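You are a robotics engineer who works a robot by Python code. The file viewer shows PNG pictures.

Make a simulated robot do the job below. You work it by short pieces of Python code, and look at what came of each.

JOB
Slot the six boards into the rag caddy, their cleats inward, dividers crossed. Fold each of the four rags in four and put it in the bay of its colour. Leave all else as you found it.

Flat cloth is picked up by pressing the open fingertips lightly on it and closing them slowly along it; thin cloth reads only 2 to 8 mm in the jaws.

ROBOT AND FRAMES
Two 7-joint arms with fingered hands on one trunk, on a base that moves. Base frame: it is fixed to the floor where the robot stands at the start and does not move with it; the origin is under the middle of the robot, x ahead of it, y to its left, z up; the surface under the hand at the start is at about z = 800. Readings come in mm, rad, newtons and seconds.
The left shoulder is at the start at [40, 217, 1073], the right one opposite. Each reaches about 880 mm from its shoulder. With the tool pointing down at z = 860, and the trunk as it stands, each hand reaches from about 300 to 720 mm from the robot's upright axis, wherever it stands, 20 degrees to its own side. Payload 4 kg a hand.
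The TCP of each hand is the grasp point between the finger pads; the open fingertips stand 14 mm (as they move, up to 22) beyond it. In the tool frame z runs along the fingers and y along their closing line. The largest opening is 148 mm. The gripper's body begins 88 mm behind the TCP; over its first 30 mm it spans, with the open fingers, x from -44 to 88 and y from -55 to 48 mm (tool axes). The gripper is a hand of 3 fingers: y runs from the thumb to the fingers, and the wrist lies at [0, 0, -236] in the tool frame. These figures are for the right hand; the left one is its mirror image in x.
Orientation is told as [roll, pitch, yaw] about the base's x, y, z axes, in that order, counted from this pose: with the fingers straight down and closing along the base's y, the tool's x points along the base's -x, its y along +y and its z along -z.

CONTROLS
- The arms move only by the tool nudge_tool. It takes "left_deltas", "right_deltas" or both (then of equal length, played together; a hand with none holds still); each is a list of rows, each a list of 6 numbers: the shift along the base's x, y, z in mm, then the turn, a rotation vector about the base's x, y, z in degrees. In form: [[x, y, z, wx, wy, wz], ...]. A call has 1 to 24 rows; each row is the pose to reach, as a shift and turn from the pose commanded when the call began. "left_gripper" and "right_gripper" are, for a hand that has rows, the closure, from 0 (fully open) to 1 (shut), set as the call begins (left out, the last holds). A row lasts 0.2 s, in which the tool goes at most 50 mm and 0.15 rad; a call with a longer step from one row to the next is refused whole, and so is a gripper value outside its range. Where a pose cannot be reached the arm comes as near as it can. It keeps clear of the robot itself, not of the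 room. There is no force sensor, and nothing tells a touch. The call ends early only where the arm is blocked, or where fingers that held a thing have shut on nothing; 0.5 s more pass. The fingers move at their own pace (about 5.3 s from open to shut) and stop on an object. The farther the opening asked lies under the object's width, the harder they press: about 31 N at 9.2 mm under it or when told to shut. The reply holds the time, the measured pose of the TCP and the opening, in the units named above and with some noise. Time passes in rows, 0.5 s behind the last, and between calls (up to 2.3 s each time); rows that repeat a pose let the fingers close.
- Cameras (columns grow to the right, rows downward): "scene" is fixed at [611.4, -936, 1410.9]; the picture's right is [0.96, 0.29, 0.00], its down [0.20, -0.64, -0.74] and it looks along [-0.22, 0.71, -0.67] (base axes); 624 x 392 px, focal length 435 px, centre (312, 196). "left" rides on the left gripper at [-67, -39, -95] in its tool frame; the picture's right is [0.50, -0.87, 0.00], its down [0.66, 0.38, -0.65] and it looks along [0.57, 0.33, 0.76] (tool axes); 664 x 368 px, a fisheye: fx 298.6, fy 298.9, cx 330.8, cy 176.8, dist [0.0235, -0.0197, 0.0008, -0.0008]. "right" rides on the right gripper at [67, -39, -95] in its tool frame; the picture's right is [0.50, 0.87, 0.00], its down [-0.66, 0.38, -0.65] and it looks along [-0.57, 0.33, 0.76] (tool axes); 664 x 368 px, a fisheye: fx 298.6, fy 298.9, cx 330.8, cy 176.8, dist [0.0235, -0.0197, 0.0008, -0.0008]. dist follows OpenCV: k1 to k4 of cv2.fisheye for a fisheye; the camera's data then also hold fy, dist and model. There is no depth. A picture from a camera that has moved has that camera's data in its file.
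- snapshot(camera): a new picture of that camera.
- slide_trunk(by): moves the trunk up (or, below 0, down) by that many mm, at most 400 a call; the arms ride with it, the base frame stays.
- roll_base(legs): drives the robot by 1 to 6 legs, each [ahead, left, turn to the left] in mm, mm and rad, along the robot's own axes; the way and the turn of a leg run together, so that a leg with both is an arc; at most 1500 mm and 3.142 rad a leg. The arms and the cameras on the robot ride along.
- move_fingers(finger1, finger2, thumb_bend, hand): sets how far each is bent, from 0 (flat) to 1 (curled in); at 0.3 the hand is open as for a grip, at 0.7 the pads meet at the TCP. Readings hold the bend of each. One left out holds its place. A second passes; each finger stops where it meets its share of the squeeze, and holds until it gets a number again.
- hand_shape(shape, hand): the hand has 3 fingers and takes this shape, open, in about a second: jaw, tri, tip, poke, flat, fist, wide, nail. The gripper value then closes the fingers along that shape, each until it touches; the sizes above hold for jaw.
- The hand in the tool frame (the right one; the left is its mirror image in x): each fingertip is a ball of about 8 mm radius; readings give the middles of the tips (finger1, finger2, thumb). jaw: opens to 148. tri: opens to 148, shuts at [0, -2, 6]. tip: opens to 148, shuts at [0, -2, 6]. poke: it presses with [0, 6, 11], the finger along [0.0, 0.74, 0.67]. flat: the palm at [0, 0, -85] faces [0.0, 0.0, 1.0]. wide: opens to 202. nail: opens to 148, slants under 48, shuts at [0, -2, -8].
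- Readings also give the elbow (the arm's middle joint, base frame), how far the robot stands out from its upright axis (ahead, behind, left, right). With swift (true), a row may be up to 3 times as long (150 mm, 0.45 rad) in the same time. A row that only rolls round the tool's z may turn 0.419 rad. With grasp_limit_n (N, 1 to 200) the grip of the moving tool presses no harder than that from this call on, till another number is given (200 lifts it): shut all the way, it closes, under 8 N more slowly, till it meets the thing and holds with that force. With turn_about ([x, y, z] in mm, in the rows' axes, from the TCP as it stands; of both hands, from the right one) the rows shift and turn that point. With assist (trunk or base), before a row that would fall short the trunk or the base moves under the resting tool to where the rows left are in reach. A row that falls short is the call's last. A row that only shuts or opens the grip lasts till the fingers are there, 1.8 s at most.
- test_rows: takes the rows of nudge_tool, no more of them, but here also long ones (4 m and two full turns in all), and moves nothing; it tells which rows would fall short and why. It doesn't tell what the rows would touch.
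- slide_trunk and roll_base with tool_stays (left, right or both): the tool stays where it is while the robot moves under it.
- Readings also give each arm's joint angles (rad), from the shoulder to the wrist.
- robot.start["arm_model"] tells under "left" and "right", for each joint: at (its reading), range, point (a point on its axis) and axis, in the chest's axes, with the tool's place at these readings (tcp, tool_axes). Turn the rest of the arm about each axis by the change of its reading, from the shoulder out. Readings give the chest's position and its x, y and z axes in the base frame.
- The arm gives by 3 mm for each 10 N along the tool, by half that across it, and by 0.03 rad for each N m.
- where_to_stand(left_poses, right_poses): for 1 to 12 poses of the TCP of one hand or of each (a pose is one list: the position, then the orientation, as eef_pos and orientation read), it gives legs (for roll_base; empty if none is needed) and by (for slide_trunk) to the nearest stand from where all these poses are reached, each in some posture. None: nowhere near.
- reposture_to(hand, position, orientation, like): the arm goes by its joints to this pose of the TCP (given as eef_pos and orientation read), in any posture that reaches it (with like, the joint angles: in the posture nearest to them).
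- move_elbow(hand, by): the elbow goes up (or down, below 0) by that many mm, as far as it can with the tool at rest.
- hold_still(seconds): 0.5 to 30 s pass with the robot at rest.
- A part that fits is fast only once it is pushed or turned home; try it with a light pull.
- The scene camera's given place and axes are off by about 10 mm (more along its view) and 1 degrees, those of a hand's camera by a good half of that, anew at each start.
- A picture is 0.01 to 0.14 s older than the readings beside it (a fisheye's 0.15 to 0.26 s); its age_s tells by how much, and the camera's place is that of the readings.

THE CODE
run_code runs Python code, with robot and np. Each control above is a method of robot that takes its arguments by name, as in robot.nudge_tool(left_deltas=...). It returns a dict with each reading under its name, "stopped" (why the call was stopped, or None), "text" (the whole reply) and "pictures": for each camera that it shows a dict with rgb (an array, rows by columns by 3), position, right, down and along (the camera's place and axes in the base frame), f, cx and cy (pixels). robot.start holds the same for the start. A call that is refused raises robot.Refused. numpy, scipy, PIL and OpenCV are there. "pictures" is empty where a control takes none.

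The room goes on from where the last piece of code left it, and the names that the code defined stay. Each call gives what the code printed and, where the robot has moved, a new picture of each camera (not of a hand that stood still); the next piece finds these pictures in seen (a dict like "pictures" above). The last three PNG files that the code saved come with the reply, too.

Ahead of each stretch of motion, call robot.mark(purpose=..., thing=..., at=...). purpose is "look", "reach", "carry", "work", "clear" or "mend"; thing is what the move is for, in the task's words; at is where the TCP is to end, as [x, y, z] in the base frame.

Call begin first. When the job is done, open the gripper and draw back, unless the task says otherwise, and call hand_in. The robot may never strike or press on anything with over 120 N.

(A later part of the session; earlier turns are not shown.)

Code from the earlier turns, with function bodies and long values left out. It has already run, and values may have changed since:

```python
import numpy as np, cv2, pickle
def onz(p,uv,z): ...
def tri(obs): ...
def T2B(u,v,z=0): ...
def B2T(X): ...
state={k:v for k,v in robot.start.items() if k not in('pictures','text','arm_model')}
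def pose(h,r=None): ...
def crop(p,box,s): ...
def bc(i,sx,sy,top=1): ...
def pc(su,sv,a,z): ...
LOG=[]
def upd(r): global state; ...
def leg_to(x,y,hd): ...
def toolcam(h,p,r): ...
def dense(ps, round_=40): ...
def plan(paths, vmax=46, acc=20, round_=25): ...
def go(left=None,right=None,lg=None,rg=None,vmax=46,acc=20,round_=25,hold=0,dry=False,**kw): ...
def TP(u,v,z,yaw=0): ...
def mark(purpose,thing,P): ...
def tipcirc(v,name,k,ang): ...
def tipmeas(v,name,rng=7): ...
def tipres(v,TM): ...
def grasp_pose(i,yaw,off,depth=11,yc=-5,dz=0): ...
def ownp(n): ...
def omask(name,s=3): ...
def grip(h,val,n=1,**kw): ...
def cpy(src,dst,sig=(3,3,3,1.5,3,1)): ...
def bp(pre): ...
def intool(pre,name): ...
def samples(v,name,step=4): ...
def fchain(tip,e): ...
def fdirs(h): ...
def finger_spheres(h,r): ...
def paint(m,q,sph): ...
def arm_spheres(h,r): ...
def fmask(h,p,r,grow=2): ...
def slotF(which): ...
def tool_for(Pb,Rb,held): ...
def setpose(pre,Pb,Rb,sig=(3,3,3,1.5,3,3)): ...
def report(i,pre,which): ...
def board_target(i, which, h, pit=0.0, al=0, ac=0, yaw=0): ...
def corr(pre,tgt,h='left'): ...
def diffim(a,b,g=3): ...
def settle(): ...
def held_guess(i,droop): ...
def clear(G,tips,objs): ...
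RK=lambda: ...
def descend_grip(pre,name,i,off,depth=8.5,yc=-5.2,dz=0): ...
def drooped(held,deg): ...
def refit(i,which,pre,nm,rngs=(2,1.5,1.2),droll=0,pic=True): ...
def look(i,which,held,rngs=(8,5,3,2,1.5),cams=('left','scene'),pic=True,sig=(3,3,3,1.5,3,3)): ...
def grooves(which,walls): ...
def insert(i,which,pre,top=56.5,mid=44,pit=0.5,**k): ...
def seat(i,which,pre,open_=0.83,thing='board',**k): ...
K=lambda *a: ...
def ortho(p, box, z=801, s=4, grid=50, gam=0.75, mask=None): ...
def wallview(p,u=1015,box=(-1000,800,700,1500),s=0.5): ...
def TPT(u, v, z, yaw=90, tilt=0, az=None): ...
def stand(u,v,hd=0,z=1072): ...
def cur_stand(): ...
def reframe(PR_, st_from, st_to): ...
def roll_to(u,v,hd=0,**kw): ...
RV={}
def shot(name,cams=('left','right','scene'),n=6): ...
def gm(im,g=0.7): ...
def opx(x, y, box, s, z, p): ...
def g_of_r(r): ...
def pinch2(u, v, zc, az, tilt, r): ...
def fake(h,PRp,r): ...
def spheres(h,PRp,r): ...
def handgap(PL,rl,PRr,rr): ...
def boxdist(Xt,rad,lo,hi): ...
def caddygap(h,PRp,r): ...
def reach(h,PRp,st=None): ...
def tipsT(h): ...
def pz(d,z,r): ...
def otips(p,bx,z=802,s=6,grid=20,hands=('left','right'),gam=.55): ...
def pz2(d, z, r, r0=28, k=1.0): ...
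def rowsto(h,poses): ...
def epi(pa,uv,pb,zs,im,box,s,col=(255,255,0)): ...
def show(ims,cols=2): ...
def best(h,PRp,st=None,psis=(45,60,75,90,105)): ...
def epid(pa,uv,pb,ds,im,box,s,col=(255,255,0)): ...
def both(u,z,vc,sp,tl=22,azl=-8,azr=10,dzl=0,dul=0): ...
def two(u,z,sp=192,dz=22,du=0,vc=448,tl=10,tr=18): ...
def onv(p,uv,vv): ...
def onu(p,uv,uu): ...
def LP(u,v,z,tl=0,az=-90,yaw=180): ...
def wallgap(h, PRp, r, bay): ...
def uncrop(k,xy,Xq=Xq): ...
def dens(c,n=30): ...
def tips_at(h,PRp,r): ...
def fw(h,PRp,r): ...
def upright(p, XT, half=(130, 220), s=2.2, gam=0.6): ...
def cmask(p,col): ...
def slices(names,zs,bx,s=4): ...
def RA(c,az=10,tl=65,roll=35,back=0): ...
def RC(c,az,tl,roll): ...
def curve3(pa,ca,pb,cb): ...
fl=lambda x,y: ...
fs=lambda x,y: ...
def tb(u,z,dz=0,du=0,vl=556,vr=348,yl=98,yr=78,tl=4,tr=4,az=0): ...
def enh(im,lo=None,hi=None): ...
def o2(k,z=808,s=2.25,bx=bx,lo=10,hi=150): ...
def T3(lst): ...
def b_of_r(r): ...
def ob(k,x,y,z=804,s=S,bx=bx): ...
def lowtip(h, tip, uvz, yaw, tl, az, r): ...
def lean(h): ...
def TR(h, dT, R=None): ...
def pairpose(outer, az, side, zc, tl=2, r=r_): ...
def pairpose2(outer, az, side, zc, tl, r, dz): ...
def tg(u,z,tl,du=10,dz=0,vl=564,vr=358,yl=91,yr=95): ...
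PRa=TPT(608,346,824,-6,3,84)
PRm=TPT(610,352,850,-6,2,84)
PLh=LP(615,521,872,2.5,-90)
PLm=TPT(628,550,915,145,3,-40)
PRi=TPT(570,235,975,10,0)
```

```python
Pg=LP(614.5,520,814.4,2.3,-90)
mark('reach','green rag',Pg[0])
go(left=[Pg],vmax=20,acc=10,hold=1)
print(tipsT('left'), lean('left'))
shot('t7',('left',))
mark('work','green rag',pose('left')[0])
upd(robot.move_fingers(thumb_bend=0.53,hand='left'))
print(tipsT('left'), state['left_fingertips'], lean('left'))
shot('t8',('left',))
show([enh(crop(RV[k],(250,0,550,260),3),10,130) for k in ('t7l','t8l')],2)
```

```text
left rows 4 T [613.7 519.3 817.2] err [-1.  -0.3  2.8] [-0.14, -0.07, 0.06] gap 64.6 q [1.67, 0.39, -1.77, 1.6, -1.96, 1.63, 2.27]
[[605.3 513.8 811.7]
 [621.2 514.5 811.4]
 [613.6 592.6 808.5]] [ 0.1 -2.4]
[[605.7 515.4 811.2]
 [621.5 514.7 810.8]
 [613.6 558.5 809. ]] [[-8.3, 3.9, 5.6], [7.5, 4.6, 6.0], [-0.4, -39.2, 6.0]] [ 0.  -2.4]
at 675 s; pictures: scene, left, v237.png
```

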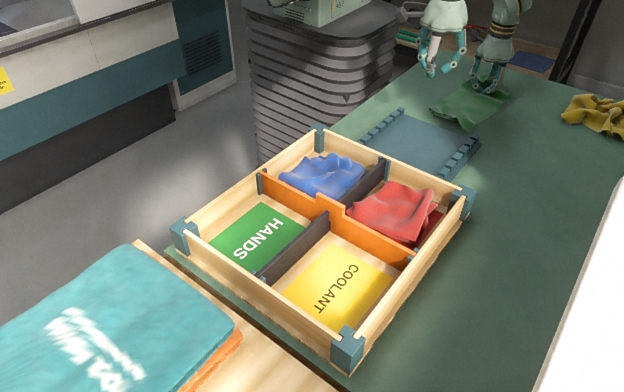

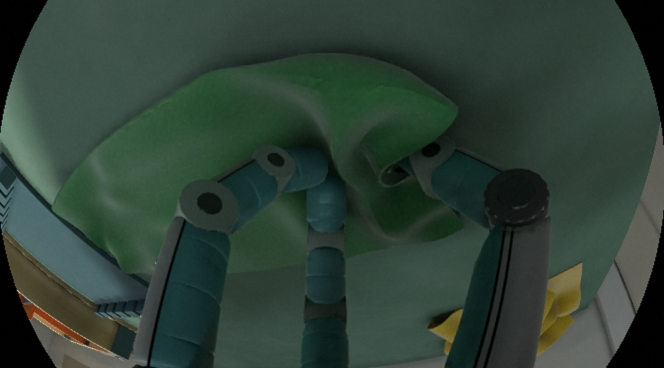

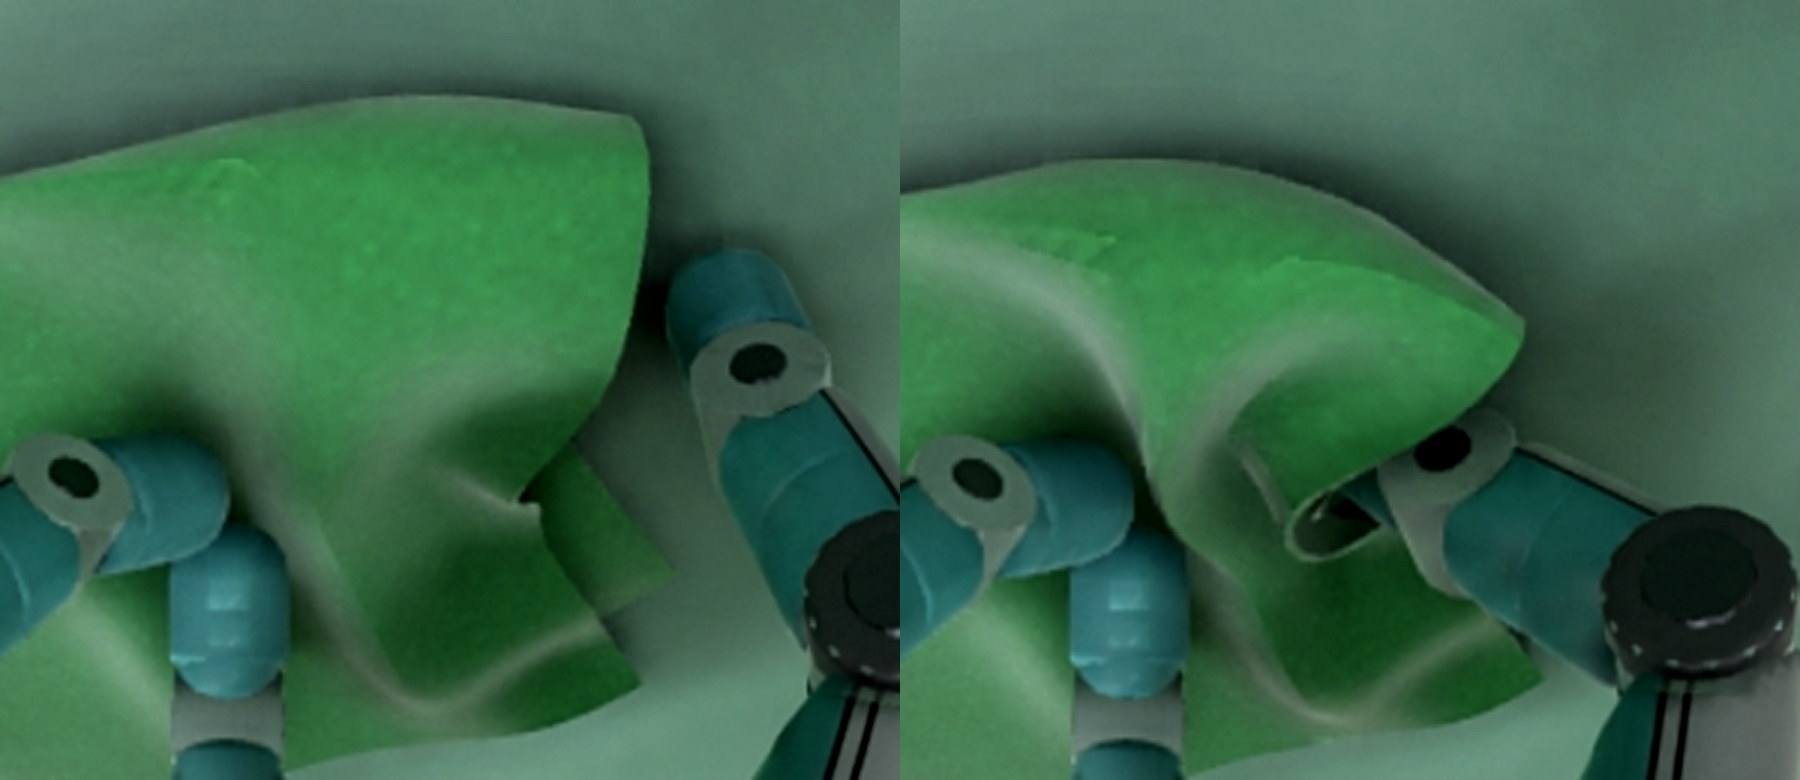

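```python
upd(robot.move_fingers(thumb_bend=0.72,finger1=0.72,finger2=0.72,hand='left'))
print(tipsT('left'), state['left_fingertips'], state['left_finger_gap'])
shot('t9',('left',))
show([enh(crop(RV[k],(220,0,520,260),3),10,130) for k in ('t8l','t9l')],2)
```

```text
[[608.2 521.1 815.9]
 [621.7 520.4 816.1]
 [615.6 542.4 808.6]] [[-6.7, 2.5, 4.6], [6.8, 3.3, 4.4], [0.8, -18.9, 11.3]] 8.6
at 676 s; pictures: scene, left, v238.png
```

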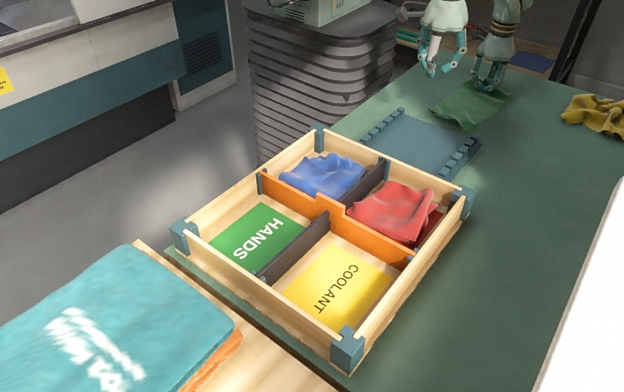

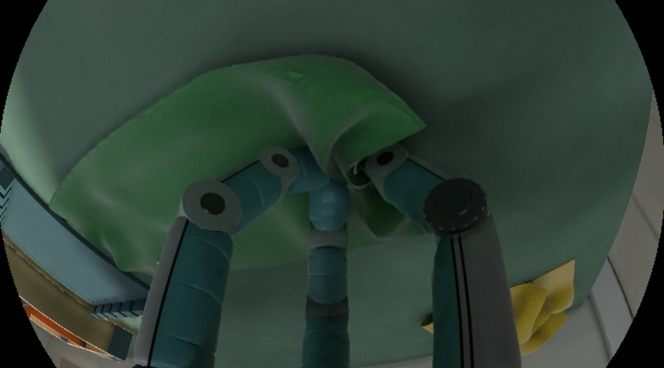

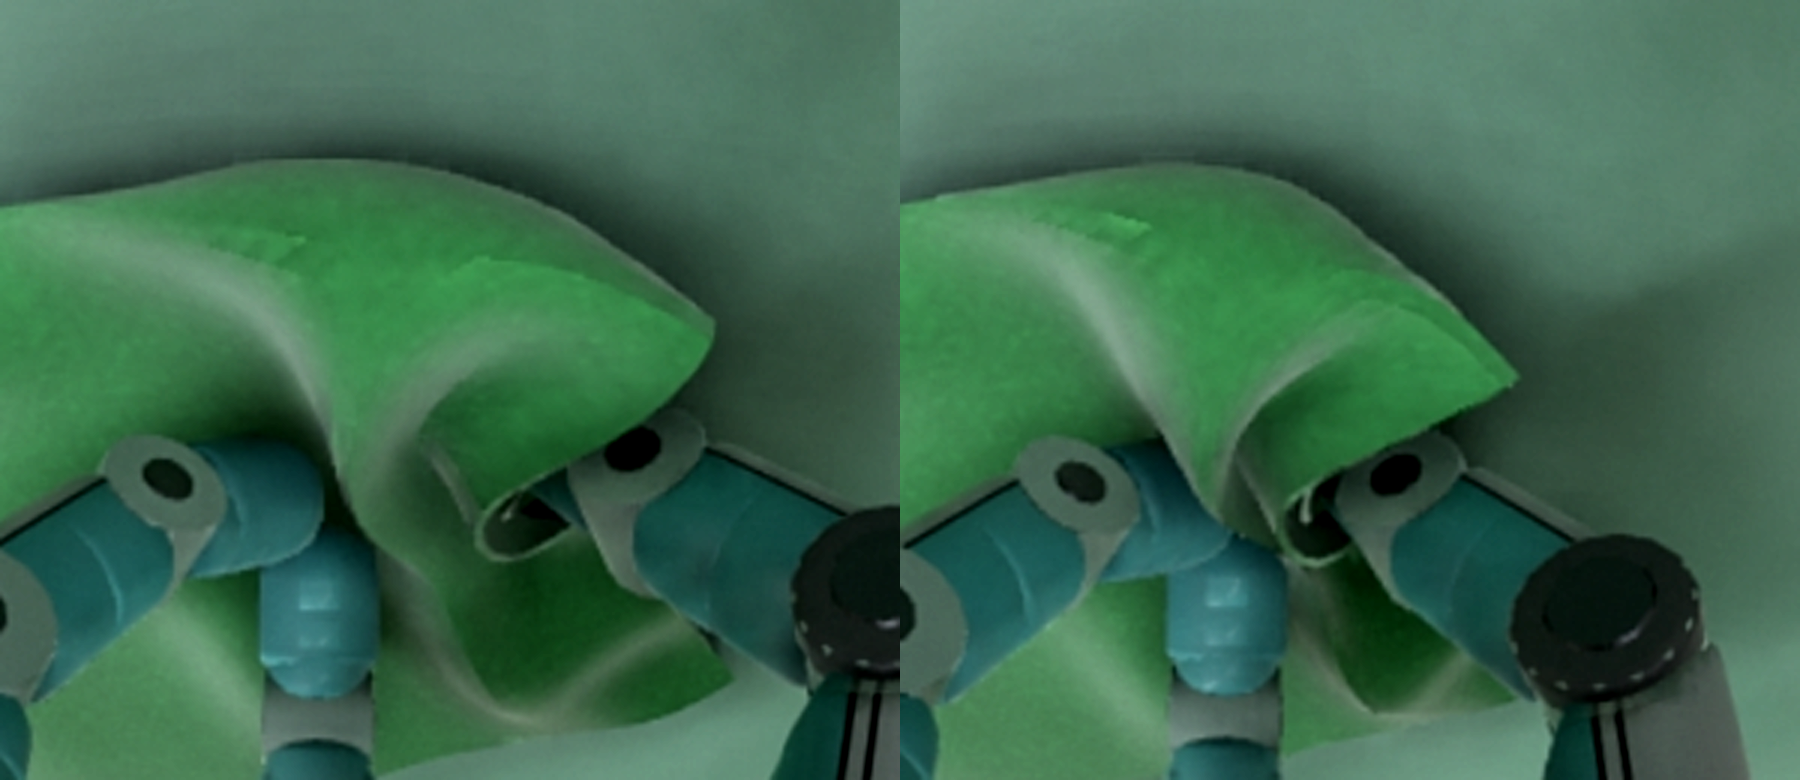

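```python
upd(robot.move_fingers(thumb_bend=0.73,finger1=0.73,finger2=0.73,hand='left'))
print(tipsT('left'), state['left_fingertips'], state['left_finger_gap'])
Pl=LP(614,515,890,0,-90)
mark('carry','green rag',Pl[0])
go(left=[LP(614.5,524,835,2,-90),Pl],vmax=20,acc=8,hold=1)
print(tipsT('left'), state['left_fingertips'], state['left_finger_gap'])
shot('u0')
show([enh(crop(RV['u0l'],(100,0,560,340),2),10,150), enh(crop(RV['u0r'],(320,70,560,300),3),10,180), crop(RV['u0s'],(400,30,560,150),5)],2)
```

```text
[[608.9 514.6 813.9]
 [620.9 514.4 813.9]
 [616.  531.  809.8]] [[-6.4, 5.7, 3.9], [5.6, 5.9, 4.0], [0.7, -10.8, 7.4]] 3.8
left rows 7 T [612.5 514.6 887.4] err [-1.6  0.2 -2.6] [0.26, 0.33, 0.17] gap 3.6 q [1.81, 0.35, -1.76, 1.56, -1.89, 1.77, 2.2]
[[606.1 508.9 883.5]
 [618.1 508.7 883.3]
 [613.1 525.4 880. ]] [[-6.4, 5.7, 3.9], [5.6, 5.9, 4.0], [0.7, -10.8, 7.4]] 3.6
at 679 s; pictures: scene, left, v239.png
```

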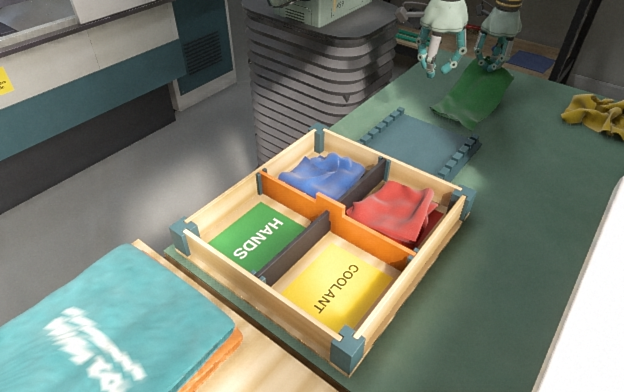

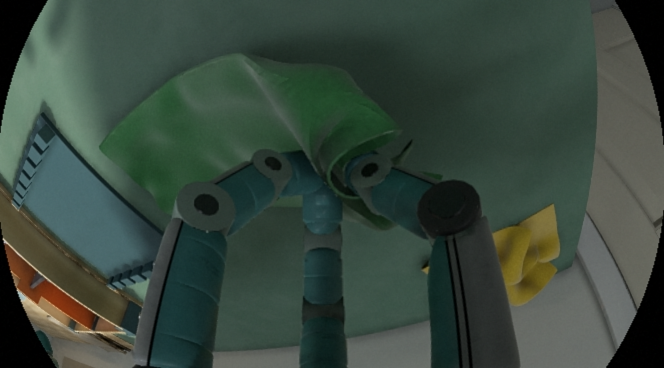

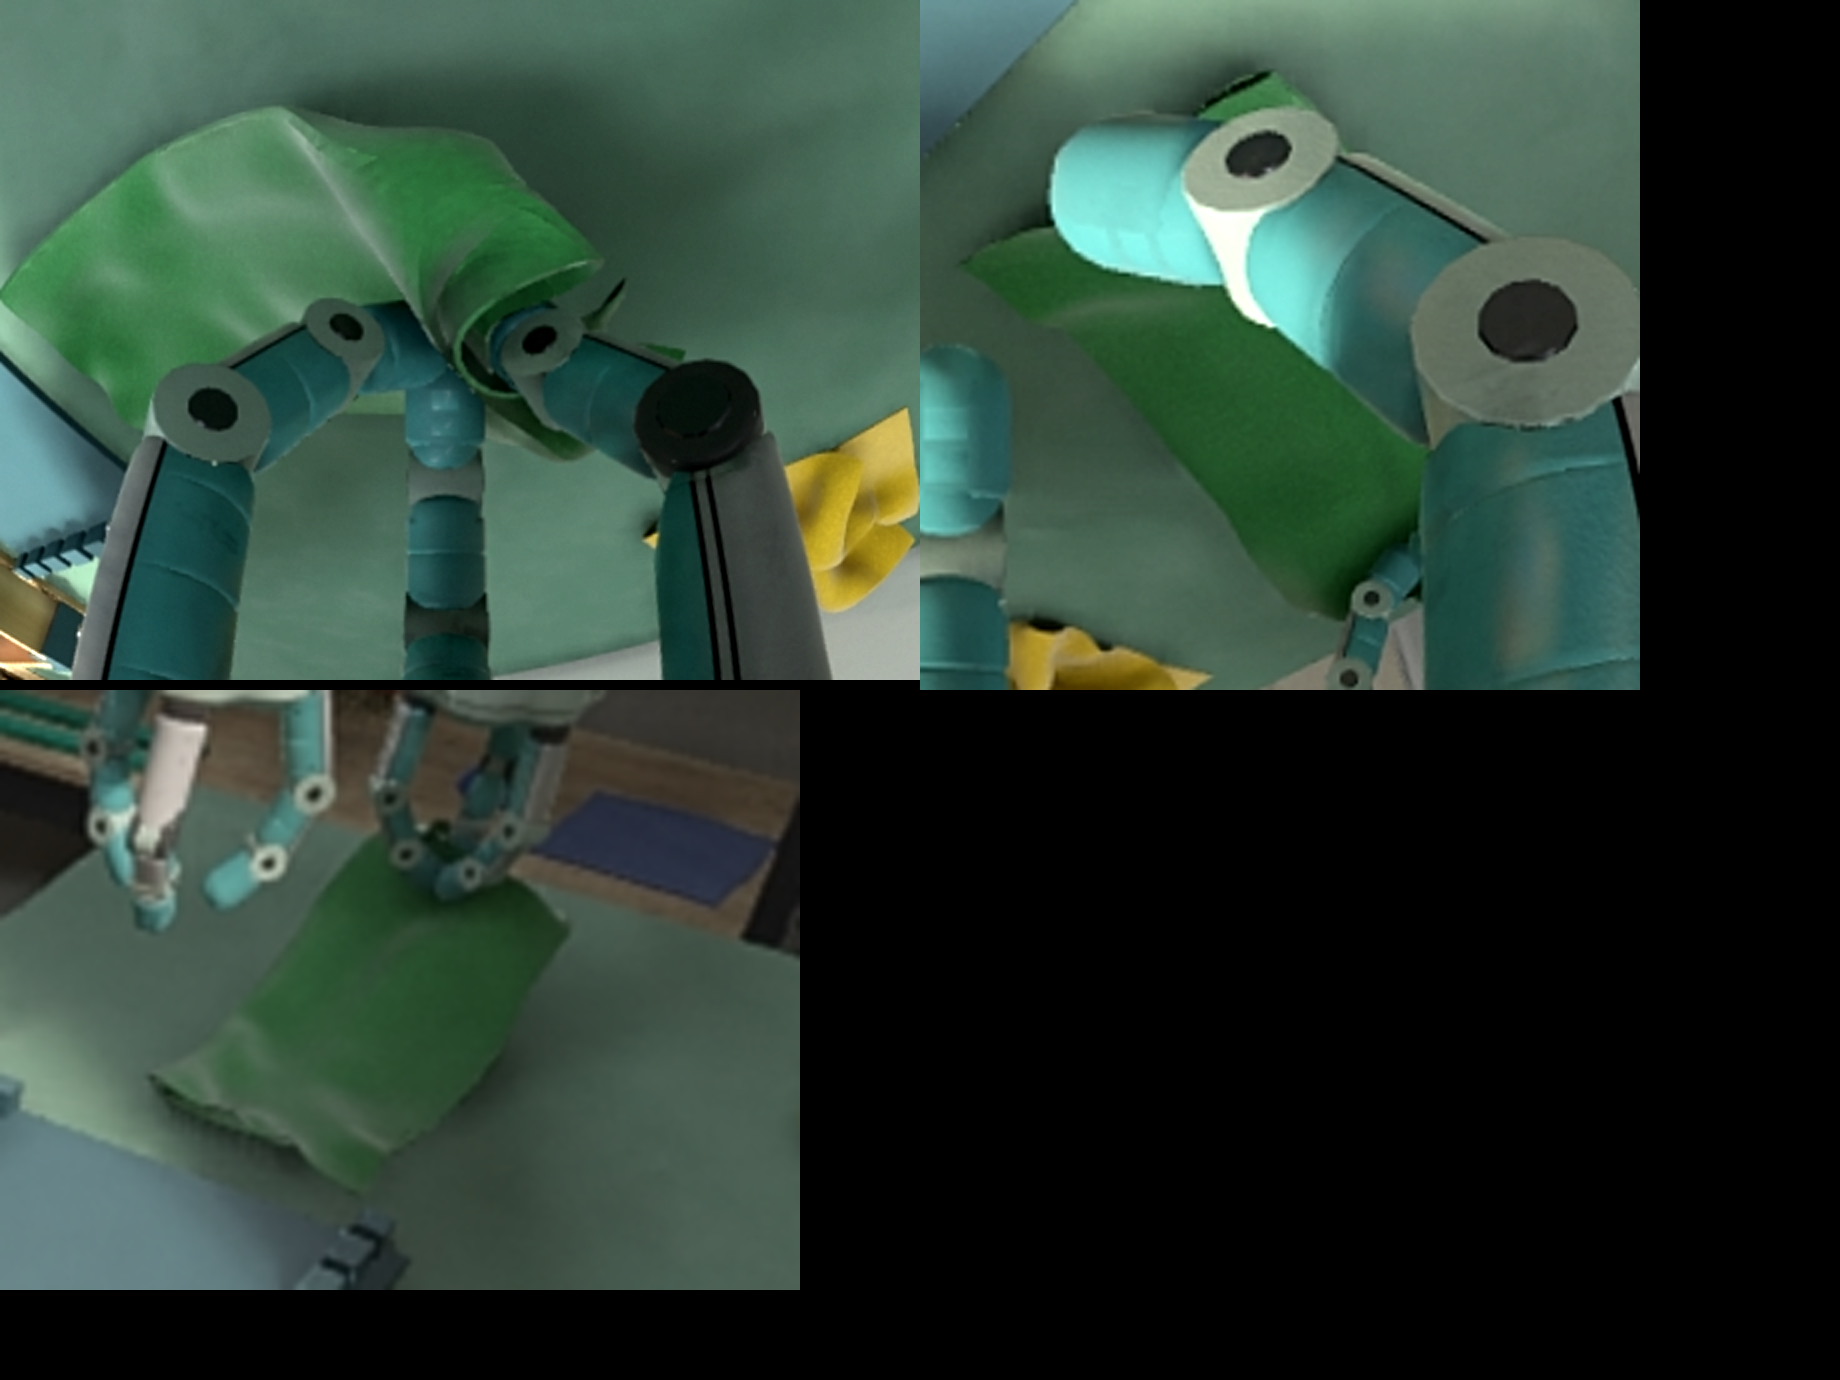

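```python
p=RV['u0s']
for uv in [(135,240),(60,297),(0,345),(165,250),(236,332),(237,345),(350,391),(300,365)]:
    print(uv,[B2T(onz(p,uv,z)).round(0).tolist() for z in (800,830,860)])
im=ortho(p,(250,850,-750,-150),z=820,s=1.6,grid=50,gam=.8)
show([crop(p,(0,200,400,392),2.5),im],2)
print([k for k in RV])
```

```text
(135, 240) [[[320.0, -417.0, 800.0]], [[350.0, -428.0, 830.0]], [[379.0, -439.0, 860.0]]]
(60, 297) [[[331.0, -569.0, 800.0]], [[359.0, -573.0, 830.0]], [[388.0, -576.0, 860.0]]]
(0, 345) [[[341.0, -669.0, 800.0]], [[369.0, -668.0, 830.0]], [[398.0, -667.0, 860.0]]]
(165, 250) [[[384.0, -398.0, 800.0]], [[410.0, -410.0, 830.0]], [[436.0, -422.0, 860.0]]]
(236, 332) [[[604.0, -434.0, 800.0]], [[619.0, -445.0, 830.0]], [[634.0, -455.0, 860.0]]]
(237, 345) [[[621.0, -449.0, 800.0]], [[635.0, -458.0, 830.0]], [[650.0, -468.0, 860.0]]]
(350, 391) [[[794.0, -400.0, 800.0]], [[800.0, -412.0, 830.0]], [[806.0, -424.0, 860.0]]]
(300, 365) [[[715.0, -414.0, 800.0]], [[725.0, -425.0, 830.0]], [[735.0, -437.0, 860.0]]]
scaled 0.95
['a0l', 'a0r', 'a0s', 'a1l', 'a1r', 'a1s', 'a2l', 'a2r', 'a2s', 'a3l', 'a3r', 'a3s', 'a4l', 'a4r', 'a4s', 'a5l', 'a5r', 'a5s', 'a6l', 'a6r', 'a6s', 'a7l', 'a7r', 'a7s', 'a8l', 'a8r', 'a8s', 'a9l', 'a9r', 'a9s', 'b1l', 'b1r', 'b1s', 'b2l', 'b2r', 'b2s', 'b3l', 'b3r', 'b3s', 'b4l', 'b4r', 'b4s', 'b5l', 'b5r', 'b5s', 'b6l', 'b6r', 'b6s', 'b7l', 'b7r', 'b7s', 'b8l', 'b8r', 'b8s', 'b9l', 'c1l', 'c2l', 'c2r', 'c2s', 'c3l', 'c3r', 'c3s', 'c4l', 'c5l', 'c6l', 'c6s', 'c7l', 'c8l', 'c9l', 'c9r', 'c9s', 'd1l', 'd1r', 'd1s', 'd2l', 'd2r', 'd2s', 'd3l', 'd3r', 'd3s', 'd4l', 'd4r', 'd4s', 'd5l', 'd5r', 'd5s', 'd6l', 'd6r', 'd7l', 'd7r', 'd8l', 'd8r', 'd8s', 'd9r', 'e1l', 'e1s', 'e2l', 'e3l', 'e4l', 'e5l', 'e5r', 'e5s', 'e6l', 'e6r', 'e6s', 'e7l', 'e7r',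 'e7s', 'e8l', 'e8r', 'e8s', 'e9l', 'e9r', 'e9s', 'f1l', 'f1r', 'f1s', 'b0l', 'b0r', 'b0s', 'g1l', 'g1r', 'g1s', 'g2l', 'g2r', 'g2s', 'g3l', 'g3r', 'g3s', 'g4l', 'g4r', 'g4s', 'g5l', 'g5r', 'g5s', 'g6l', 'g6r', 'g6s', 'g7l', 'g7r', 'g7s', 'g8l', 'g8r', 'g8s', 'g9l', 'g9r', 'g9s', 'h1l', 'h1r', 'h1s', 'h2l', 'h2r', 'h2s', 'h3l', 'h3r', 'h3s', 'h4l', 'h4r', 'h4s', 'h5l', 'h5r', 'h5s', 'h6l', 'h6r', 'h6s', 'h7l', 'h7r', 'h7s', 'h8l', 'h8r', 'h8s', 'h9l', 'h9r', 'h9s', 'i1l', 'i1r', 'i1s', 'i2l', 'i2r', 'i2s', 'i3l', 'i3r', 'i3s', 'i4l', 'i4r', 'i4s', 'i5l', 'i5r', 'i5s', 'i6l', 'i6r', 'i6s', 'i7l', 'i8l', 'i8r', 'i9l', 'i9r', 'i9s', 'j1l', 'j1r', 'j1s', 'j2l', 'j2r', 'j3l', 'j4l', 'j5l', 'j5r', 'j5s', 'j6l', 'j6r', 'j6s', 'j7l', 'j7r', 'j7s', 'j8l', 'j8r', 'j8s', 'j9l', 'j9r', 'k1l', 'k1r', 'k2l', 'k2r', 'k2s', 'k3l', 'k3r', 'k3s', 'k4l', 'k4r', 'k4s', 'k5l', 'k5r', 'k5s', 'k6l', 'k6r', 'k6s', 'm0l', 'm0r', 'm0s', 'm1l', 'm1r', 'm1s', 'm2l', 'm2r', 'm2s', 'm3l', 'm3r', 'm4l', 'm5l', 'm6l', 'm6r', 'm6s', 'm7l', 'm7r', 'm7s', 'm8l', 'm8r', 'm8s', 'm9l', 'm9r', 'm9s', 'n0l', 'n0r', 'n0s', 'n1l', 'n1r', 'n1s', 'n2l', 'n2r', 'n2s', 'n3l', 'n3r', 'n3s', 'n4l', 'n4s', 'n5l', 'n5r', 'n5s', 'n6l', 'n6r', 'n6s', 'n7r', 'n8l', 'n8r', 'n8s', 'n9l', 'n9r', 'o0l', 'o1l', 'o1r', 'o1s', 'o2l', 'o2r', 'o2s', 'o3l', 'o4l', 'o5l', 'o6l', 'o6r', 'o6s', 'o7l', 'o7r', 'o7s', 'o8l', 'o8r', 'o8s', 'o9l', 'o9r', 'o9s', 'p0l', 'p0r', 'p0s', 'p1l', 'p1r', 'p1s', 'p2l', 'p2r', 'p3l', 'p3r', 'p4l', 'p4r', 'p5l', 'p5r', 'p6l', 'p6r', 'p7r', 'p8r', 'p9l', 'q0l', 'q1l', 'q1r', 'q2l', 'q2r', 'q3l', 'q3r', 'q4l', 'q4r', 'q5r', 'q6l', 'q6r', 'q6s', 'q7l', 'q8l', 'q9l', 'r0l', 'r0r', 'r0s', 'r1l', 'r1r', 'r1s', 'r2l', 'r2r', 'r2s', 'r3l', 'r3r', 'r3s', 'r4l', 'r4r', 'r4s', 'r5l', 'r5r', 'r5s', 'r6l', 'r7l', 'r8l',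 'r9l', 'r9r', 'r9s', 's0l', 's0r', 's0s', 's1l', 's1r', 's1s', 's2l', 's2r', 's2s', 't0l', 't0r', 't0s', 't1r', 't1l', 't2r', 't3r', 't4l', 't4r', 't4s', 't5l', 't5r', 't5s', 't6l', 't6r', 't6s', 't7l', 't8l', 't9l', 'u0l', 'u0r', 'u0s']
at 679 s; pictures: v240.png
```

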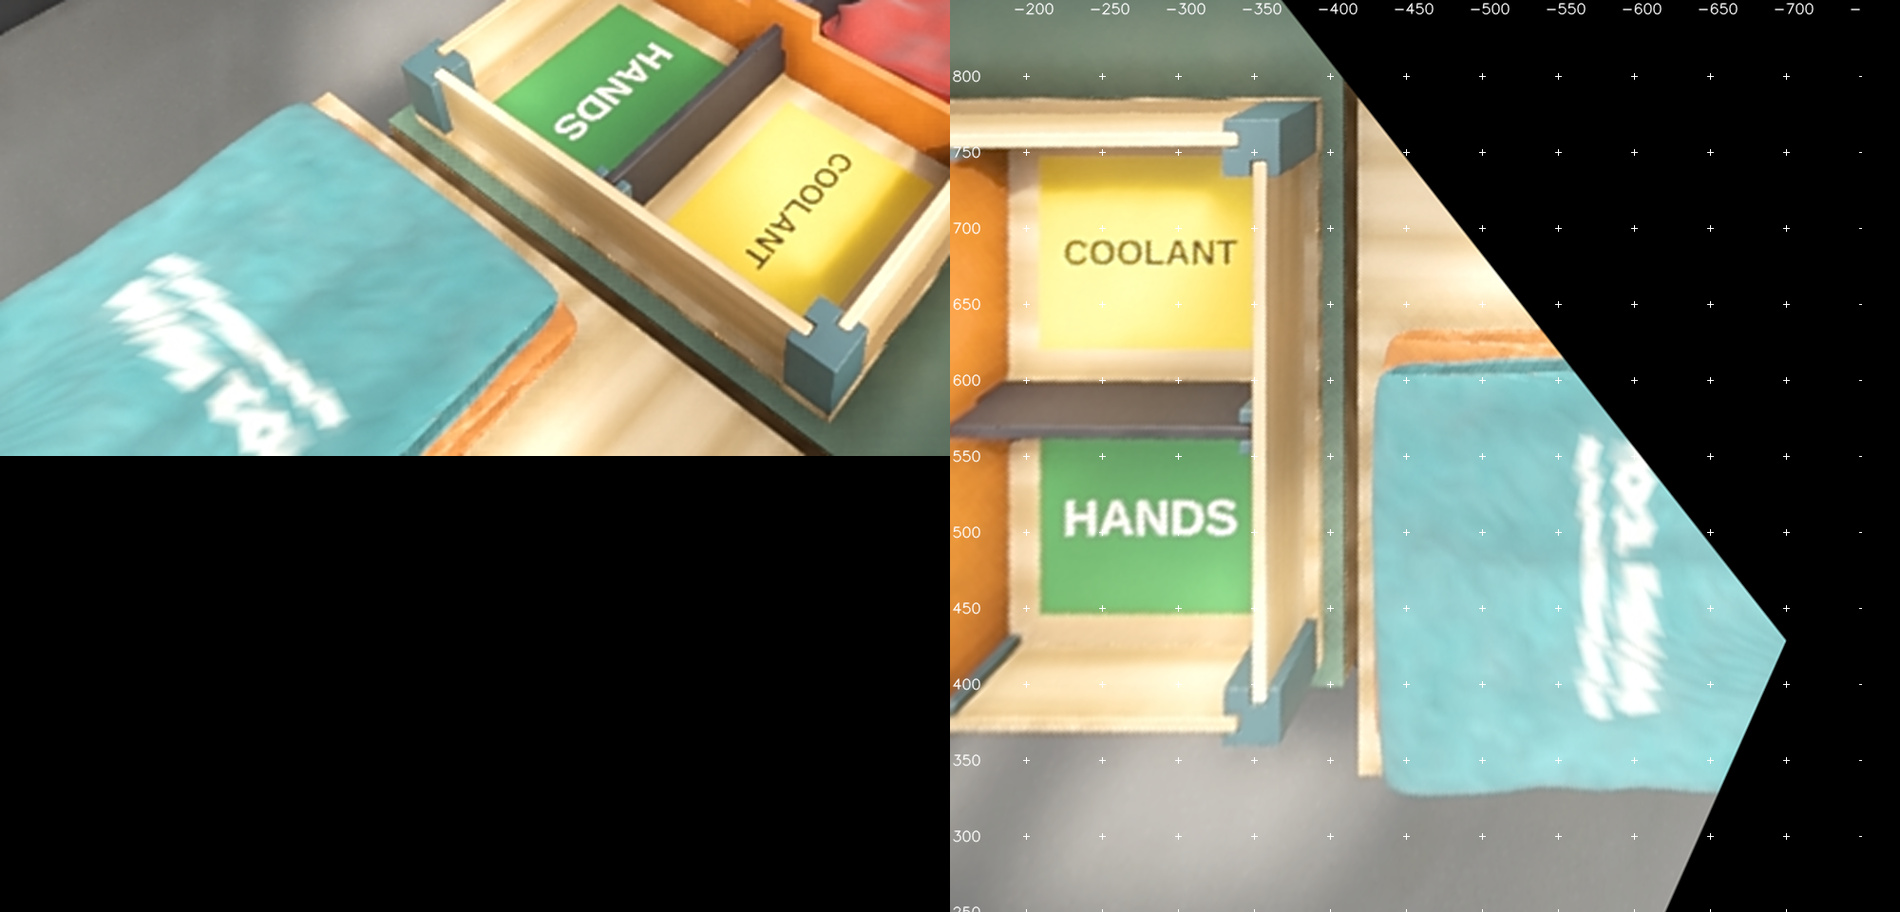

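```python
ks=[k for k in RV if k[-1] in 'rl' and B2T(RV[k]['position'])[1]<-200]
for k in ks: print(k,B2T(RV[k]['position']).round(0),B2T(RV[k]['along']).round(2))
```

```text
e7r [ 477. -338. 1049.] [-0.1  0.6 -0.8]
e8r [ 477. -338. 1049.] [-0.1  0.6 -0.8]
e9r [ 477. -338. 1049.] [-0.1  0.6 -0.8]
f1r [ 477. -338. 1049.] [-0.1  0.6 -0.8]
b0r [ 477. -338. 1049.] [-0.1  0.6 -0.8]
g1r [ 859. -282.  971.] [-0.1  0.6 -0.8]
g2r [ 857. -300.  923.] [-0.1  0.6 -0.8]
g3r [ 857. -284.  908.] [-0.1  0.6 -0.8]
g4r [ 857. -291.  899.] [-0.1  0.6 -0.8]
g5r [ 857. -291.  944.] [-0.1  0.6 -0.8]
g6r [ 851. -299.  945.] [-0.1  0.6 -0.8]
g7r [ 677. -338. 1049.] [-0.1  0.9 -0.4]
g8r [ 677. -338. 1049.] [-0.1  0.9 -0.4]
g9r [ 677. -338. 1049.] [-0.1  0.9 -0.4]
h7r [ 643. -299. 1217.] [-0.   0.6 -0.8]
m8r [ 571. -433. 1084.] [-0.1  0.6 -0.8]
m9r [ 571. -433. 1083.] [-0.1  0.6 -0.8]
n0r [ 571. -433. 1083.] [-0.1  0.6 -0.8]
n1r [ 571. -432. 1084.] [-0.1  0.6 -0.8]
n2r [ 571. -433. 1083.] [-0.1  0.6 -0.8]
n3r [ 603. -479. 1096.] [-0.3  0.5 -0.8]
n5r [ 603. -479. 1096.] [-0.3  0.5 -0.8]
n6r [ 603. -479. 1096.] [-0.3  0.5 -0.8]
at 679 s; pictures: none, as the robot has not moved
```

```python
show([cv2.resize(gm(RV[k]['rgb'],.8),None,fx=1.4,fy=1.4,interpolation=cv2.INTER_CUBIC) for k in ('e9r','n2r','n6r','h7r')],2)
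```

```text
at 679 s; pictures: v241.png
```

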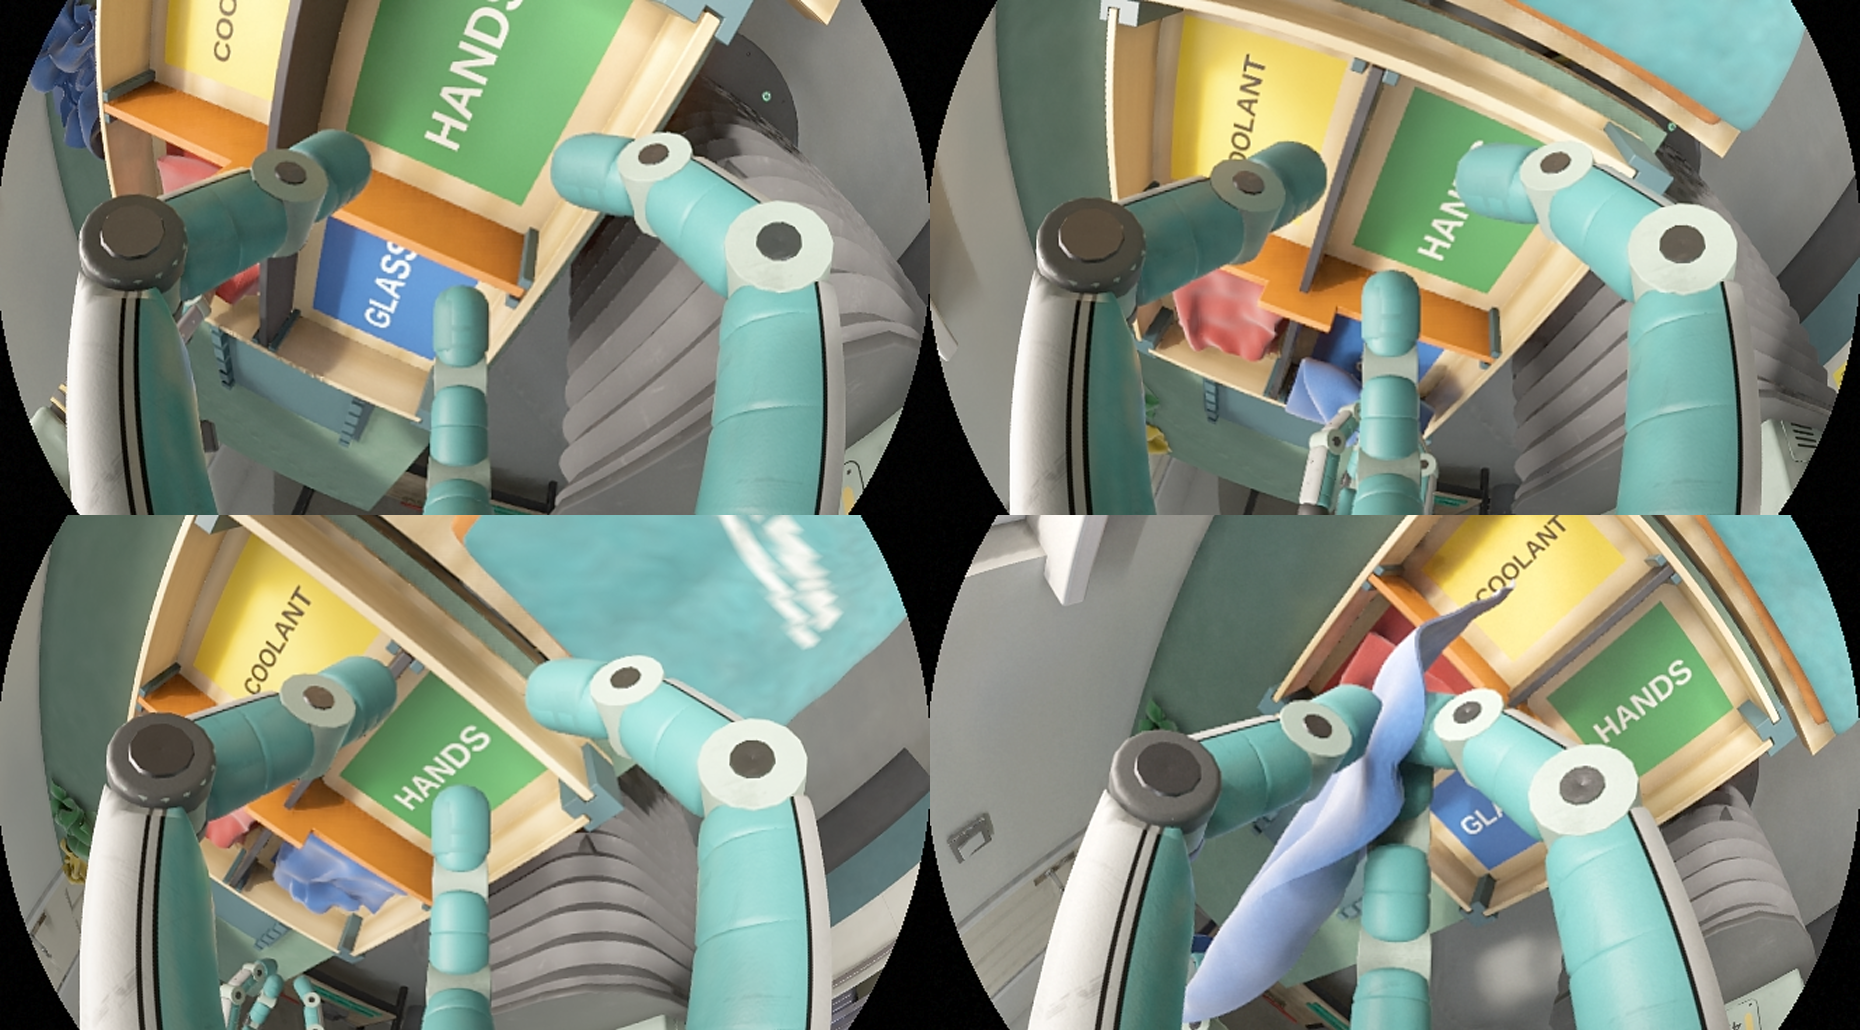

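```python
def q(k,xy,off): return (RV[k],((xy[0]-off[0])/1.4,(xy[1]-off[1])/1.4))
r=tri([(RV['u0s'],(131.3,237.3)),q('n2r',(1724,156),(930,0)),q('h7r',(1813,755),(930,515)),q('e9r',(828,24),(0,0))]); print(r, B2T(r[0]) if isinstance(r,tuple) else B2T(r))
r=tri([(RV['u0s'],(120,241.5)),q('n2r',(1738,128),(930,0)),q('h7r',(1836,733),(930,515))]); print(r, B2T(r[0]) if isinstance(r,tuple) else B2T(r))
r=tri([(RV['u0s'],(223,319)),q('n6r',(466,540),(0,515))]); print(r, B2T(r[0]) if isinstance(r,tuple) else B2T(r))
print(state['text'] if 'text' in state else state.keys())
```

```text
(array([ 134.6, -501.8,  795. ]), [4.1, 1.6, 1.6, 3.0]) [ 313.8 -414.   795. ]
(array([ 146.4, -537.9,  824.6]), [5.5, 6.2, 2.0]) [ 338.4 -443.   824.6]
(array([ 393. , -643.1,  860.4]), [3.4, 6.1]) [ 606.5 -447.5  860.4]
dict_keys(['stopped', 'time', 'left_eef_pos', 'left_orientation', 'left_finger_gap', 'left_shape', 'left_bend', 'left_fingertips', 'left_joint angles', 'left_elbow', 'right_eef_pos', 'right_orientation', 'right_finger_gap', 'right_shape', 'right_bend', 'right_fingertips', 'right_joint angles', 'right_elbow', 'trunk travel left (down, up)', 'robot x, y, heading', 'stands out', 'chest position', 'chest axes', "left joints allow a turn about the tool's z of", "right joints allow a turn about the tool's z of", 'stopped in row 6 (left hand)', 'left hand out of reach, approached as far as the arm can', 'stopped in row 4 (left hand)'])
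at 679 s; pictures: none, as the robot has not moved
```

```python
print(type(LOG),len(LOG)); e=LOG[-1]; print(type(e), list(e.keys())[:8] if isinstance(e,dict) else e)
for e in LOG:
    try:
        P=B2T(np.array(e['left_eef_pos']))
        if P[1]<-100 and 450<P[0]<560: print(round(e['time']),P.round(0),np.round(e['left_joint angles'],2),B2T(np.array(e['left_elbow'])).round(0), e['chest position'])
    except Exception as x: pass
print(state['stands out'])
```

```text
<class 'list'> 363
<class 'dict'> ['stopped', 'time', 'left_eef_pos', 'left_orientation', 'left_finger_gap', 'left_shape', 'left_bend', 'left_fingertips']
2 [ 528. -281. 1027.] [ 2.   0.1 -1.6  1.5 -1.8  2.  -0.9] [ 495.   -2. 1230.] [22.9, -192.4, 1072.4]
58 [ 545. -372.  927.] [ 1.8 -0.1 -1.6  1.3 -2.   1.9 -0.6] [ 498.  -91. 1157.] [23.4, -192.1, 1072.2]
59 [ 545. -372.  928.] [ 1.8 -0.1 -1.6  1.3 -2.   1.9 -0.6] [ 498.  -91. 1157.] [23.2, -192.0, 1072.3]
60 [ 544. -366.  916.] [ 1.8 -0.1 -1.6  1.3 -2.   1.9 -0.6] [ 504.  -83. 1148.] [23.4, -192.0, 1072.2]
60 [ 544. -366.  916.] [ 1.8 -0.1 -1.6  1.3 -2.   1.9 -0.6] [ 504.  -83. 1148.] [23.3, -192.0, 1072.3]
62 [ 543. -367.  903.] [ 1.8 -0.1 -1.6  1.3 -2.   1.9 -0.6] [ 504.  -85. 1139.] [23.2, -192.0, 1072.3]
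62 [ 543. -367.  903.] [ 1.8 -0.1 -1.6  1.3 -2.   1.9 -0.6] [ 504.  -85. 1139.] [23.2, -192.0, 1072.3]
64 [ 543. -367.  857.] [ 1.7 -0.1 -1.7  1.4 -2.1  1.8 -0.5] [ 508.  -85. 1111.] [22.8, -191.5, 1072.3]
65 [ 543. -367.  857.] [ 1.7 -0.1 -1.7  1.4 -2.1  1.8 -0.5] [ 508.  -85. 1111.] [23.1, -192.0, 1072.2]
65 [ 543. -367.  857.] [ 1.7 -0.1 -1.7  1.4 -2.1  1.8 -0.5] [ 508.  -85. 1111.] [23.2, -192.0, 1072.3]
502 [ 505. -164.  940.] [ 1.8  0.2 -1.5  1.8 -2.   2.   2.5] [ 486.  116. 1151.] [31.5, -179.1, 1070.0]
502 [ 504. -163.  940.] [ 1.8  0.2 -1.5  1.8 -2.   2.   2.5] [ 486.  117. 1152.] [31.6, -179.1, 1070.0]
514 [ 504. -146.  932.] [ 1.8  0.3 -1.5  1.9 -2.   2.   2.5] [ 483.  134. 1150.] [31.6, -179.0, 1070.0]
515 [ 504. -146.  932.] [ 1.8  0.3 -1.5  1.9 -2.   2.   2.5] [ 483.  134. 1150.] [31.6, -179.0, 1070.0]
517 [ 497. -205.  900.] [ 1.7  0.1 -1.5  1.8 -2.   1.9  2.6] [ 494.   76. 1128.] [31.4, -179.3, 1070.0]
518 [ 497. -205.  900.] [ 1.7  0.1 -1.5  1.8 -2.   1.9  2.6] [ 494.   76. 1128.] [31.3, -179.5, 1070.0]
519 [ 498. -228.  896.] [ 1.7  0.1 -1.5  1.7 -2.   1.9  2.6] [ 495.   52. 1126.] [31.3, -179.6, 1070.0]
[580.0, 280.0, 380.0, 510.0]
at 679 s; pictures: none, as the robot has not moved
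```

```python
PLh=LP(517,455,1135); PRi=TPT(570,30,1000,50,18,90)
WL=[LP(600,470,990),LP(560,450,1070),PLh]; WR=[TPT(570,160,985,25,6,90),TPT(570,90,995,40,12,90),PRi]
t=go(left=WL,right=WR,dry=True)
if 'every row' in t:
    mark('carry','green rag',PLh[0])
    go(left=WL,right=WR,vmax=34,acc=12,hold=2)
    print(state['left_fingertips'], state['left_finger_gap'])
    shot('u1')
    a,bka=upright(RV['u1s'],(517,455,1000),half=(130,190),s=2.2); b,bkb=upright(RV['u1r'],(517,455,1000),half=(130,190),s=2.2)
    show([a,b,gm(RV['u1l']['rgb'],.6)],3)
```

```text
8 rows; every row is in reach
left fingertips at the last pose, as now bent (base frame): [[643.0, 224.0, 1131.0], [654.0, 219.0, 1131.0], [655.0, 237.0, 1128.0]]
right fingertips at the last pose, as now bent (base frame): [[518.0, -185.0, 992.0], [552.0, -168.0, 1001.0], [551.0, -205.0, 990.0]]
left rows 13 T [ 517.1  455.5 1134.5] err [ 0.3  0.4 -0.5] [-0.27, 0.11, 0.06] gap 3.8 q [2.27, 0.22, -1.62, 1.44, -1.66, 2.17, 2.09]
right rows 13 T [570.4  30.  999.7] err [ 0.4 -0.2 -0.3] [-0.24, -0.38, 0.06] gap 29.3 q [2.16, 1.1, -1.95, 1.4, -1.73, 2.05, 0.32]
[[-6.4, 5.7, 3.9], [5.6, 5.9, 4.0], [0.7, -10.8, 7.4]] 3.8
scaled 0.954
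at 683 s; pictures: scene, right, left, v242.png
```

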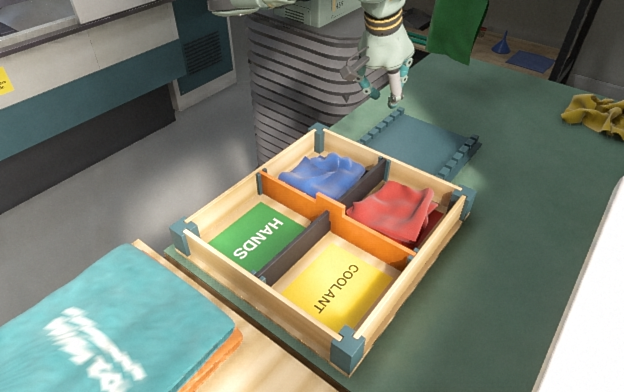

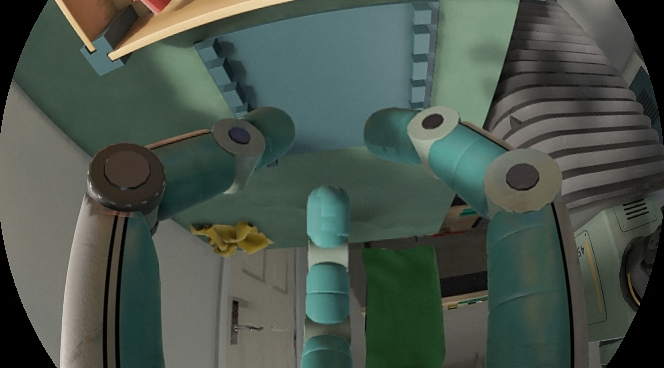

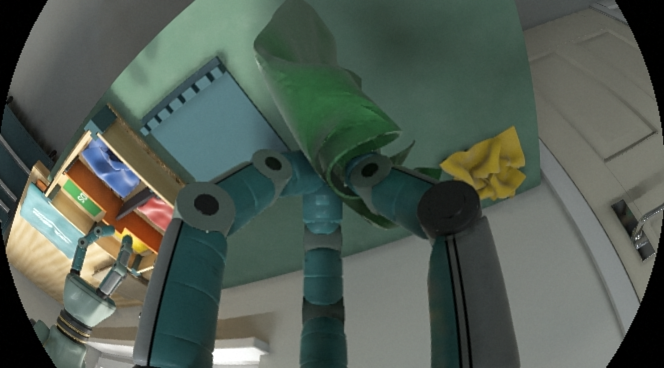

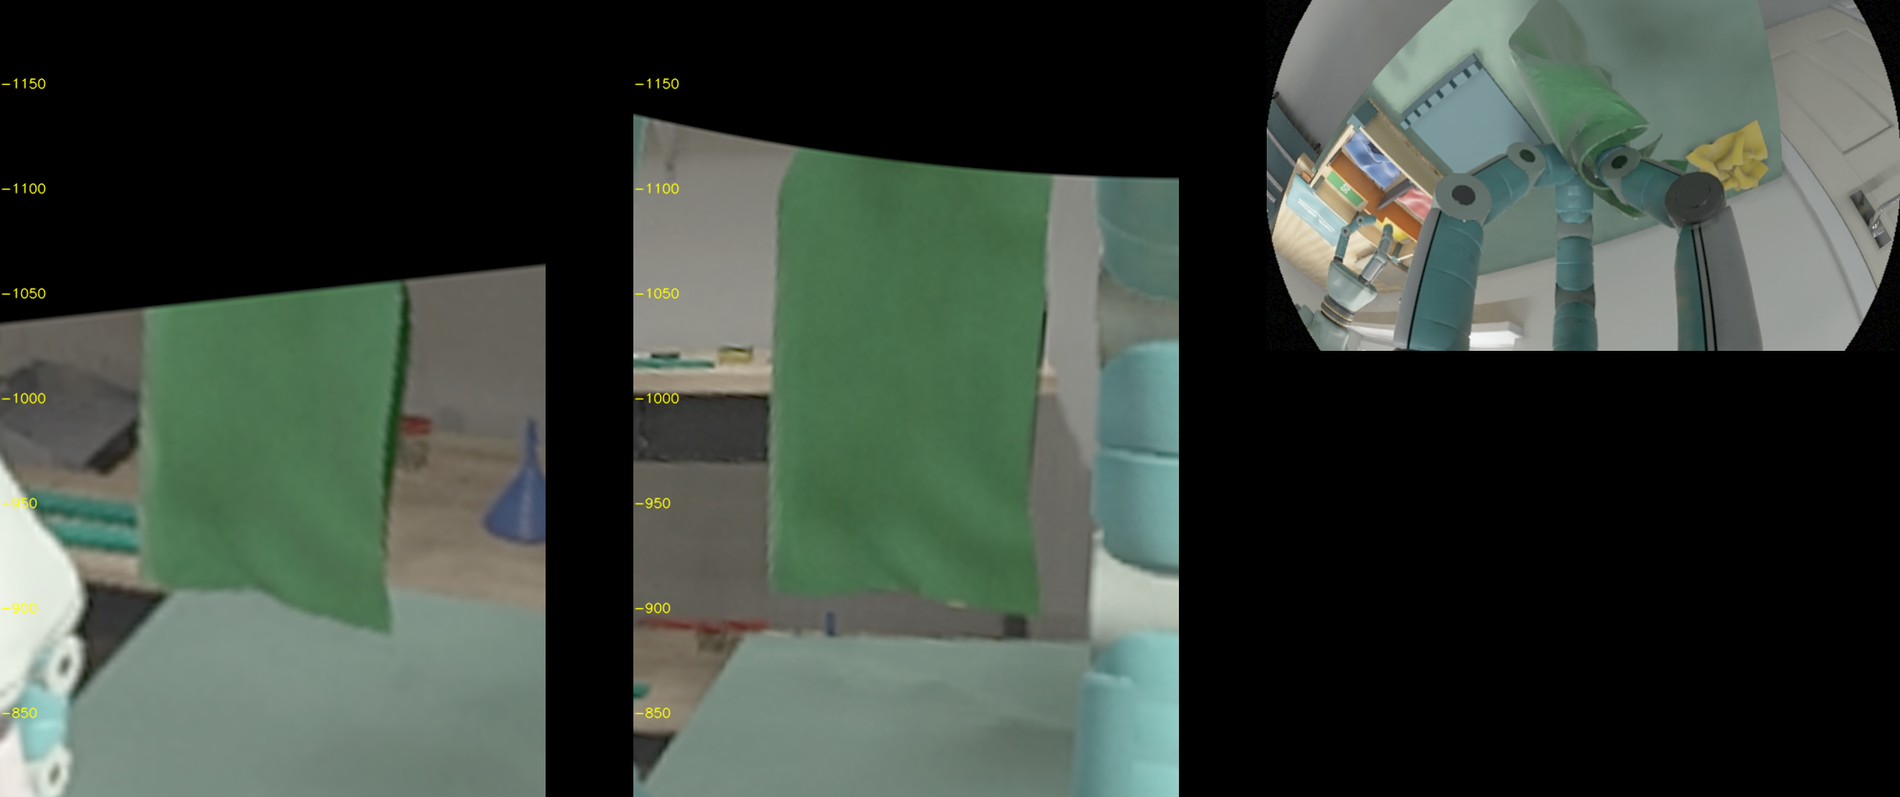

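```python
k=1/0.954
for nm,pa,pb in (('near',(143,580),(772-633,590)),('far',(390,632),(1040-633,614))):
    X,e=tri([bka((pa[0]*k,pa[1]*k)),bkb((pb[0]*k,pb[1]*k))]); print(nm,B2T(X),e)
mark('carry','green rag',T2B(505,-190,1135))
roll_to(80,-200)
settle()
print(B2T(pose('left')[0]),B2T(pose('right')[0]),state['left_finger_gap'])
shot('u2')
c0=B2T(pose('left')[0])
a,bka=upright(RV['u2s'],(c0[0],c0[1],1000),half=(130,190),s=2.2); b,bkb=upright(RV['u2r'],(c0[0],c0[1],1000),half=(130,190),s=2.2)
show([a,b],2)
```

```text
near [455.7 440.6 911.1] [0.2, 0.3]
far [579.7 441.2 903.6] [0.2, 0.3]
base T [  78.1 -205.7] hd -0.3 chest z 1070.4
[ 504.6 -195.4 1134.5] [ 556.1 -622.1  999.4] 3.6
at 690 s; pictures: scene, right, left, v243.png
```

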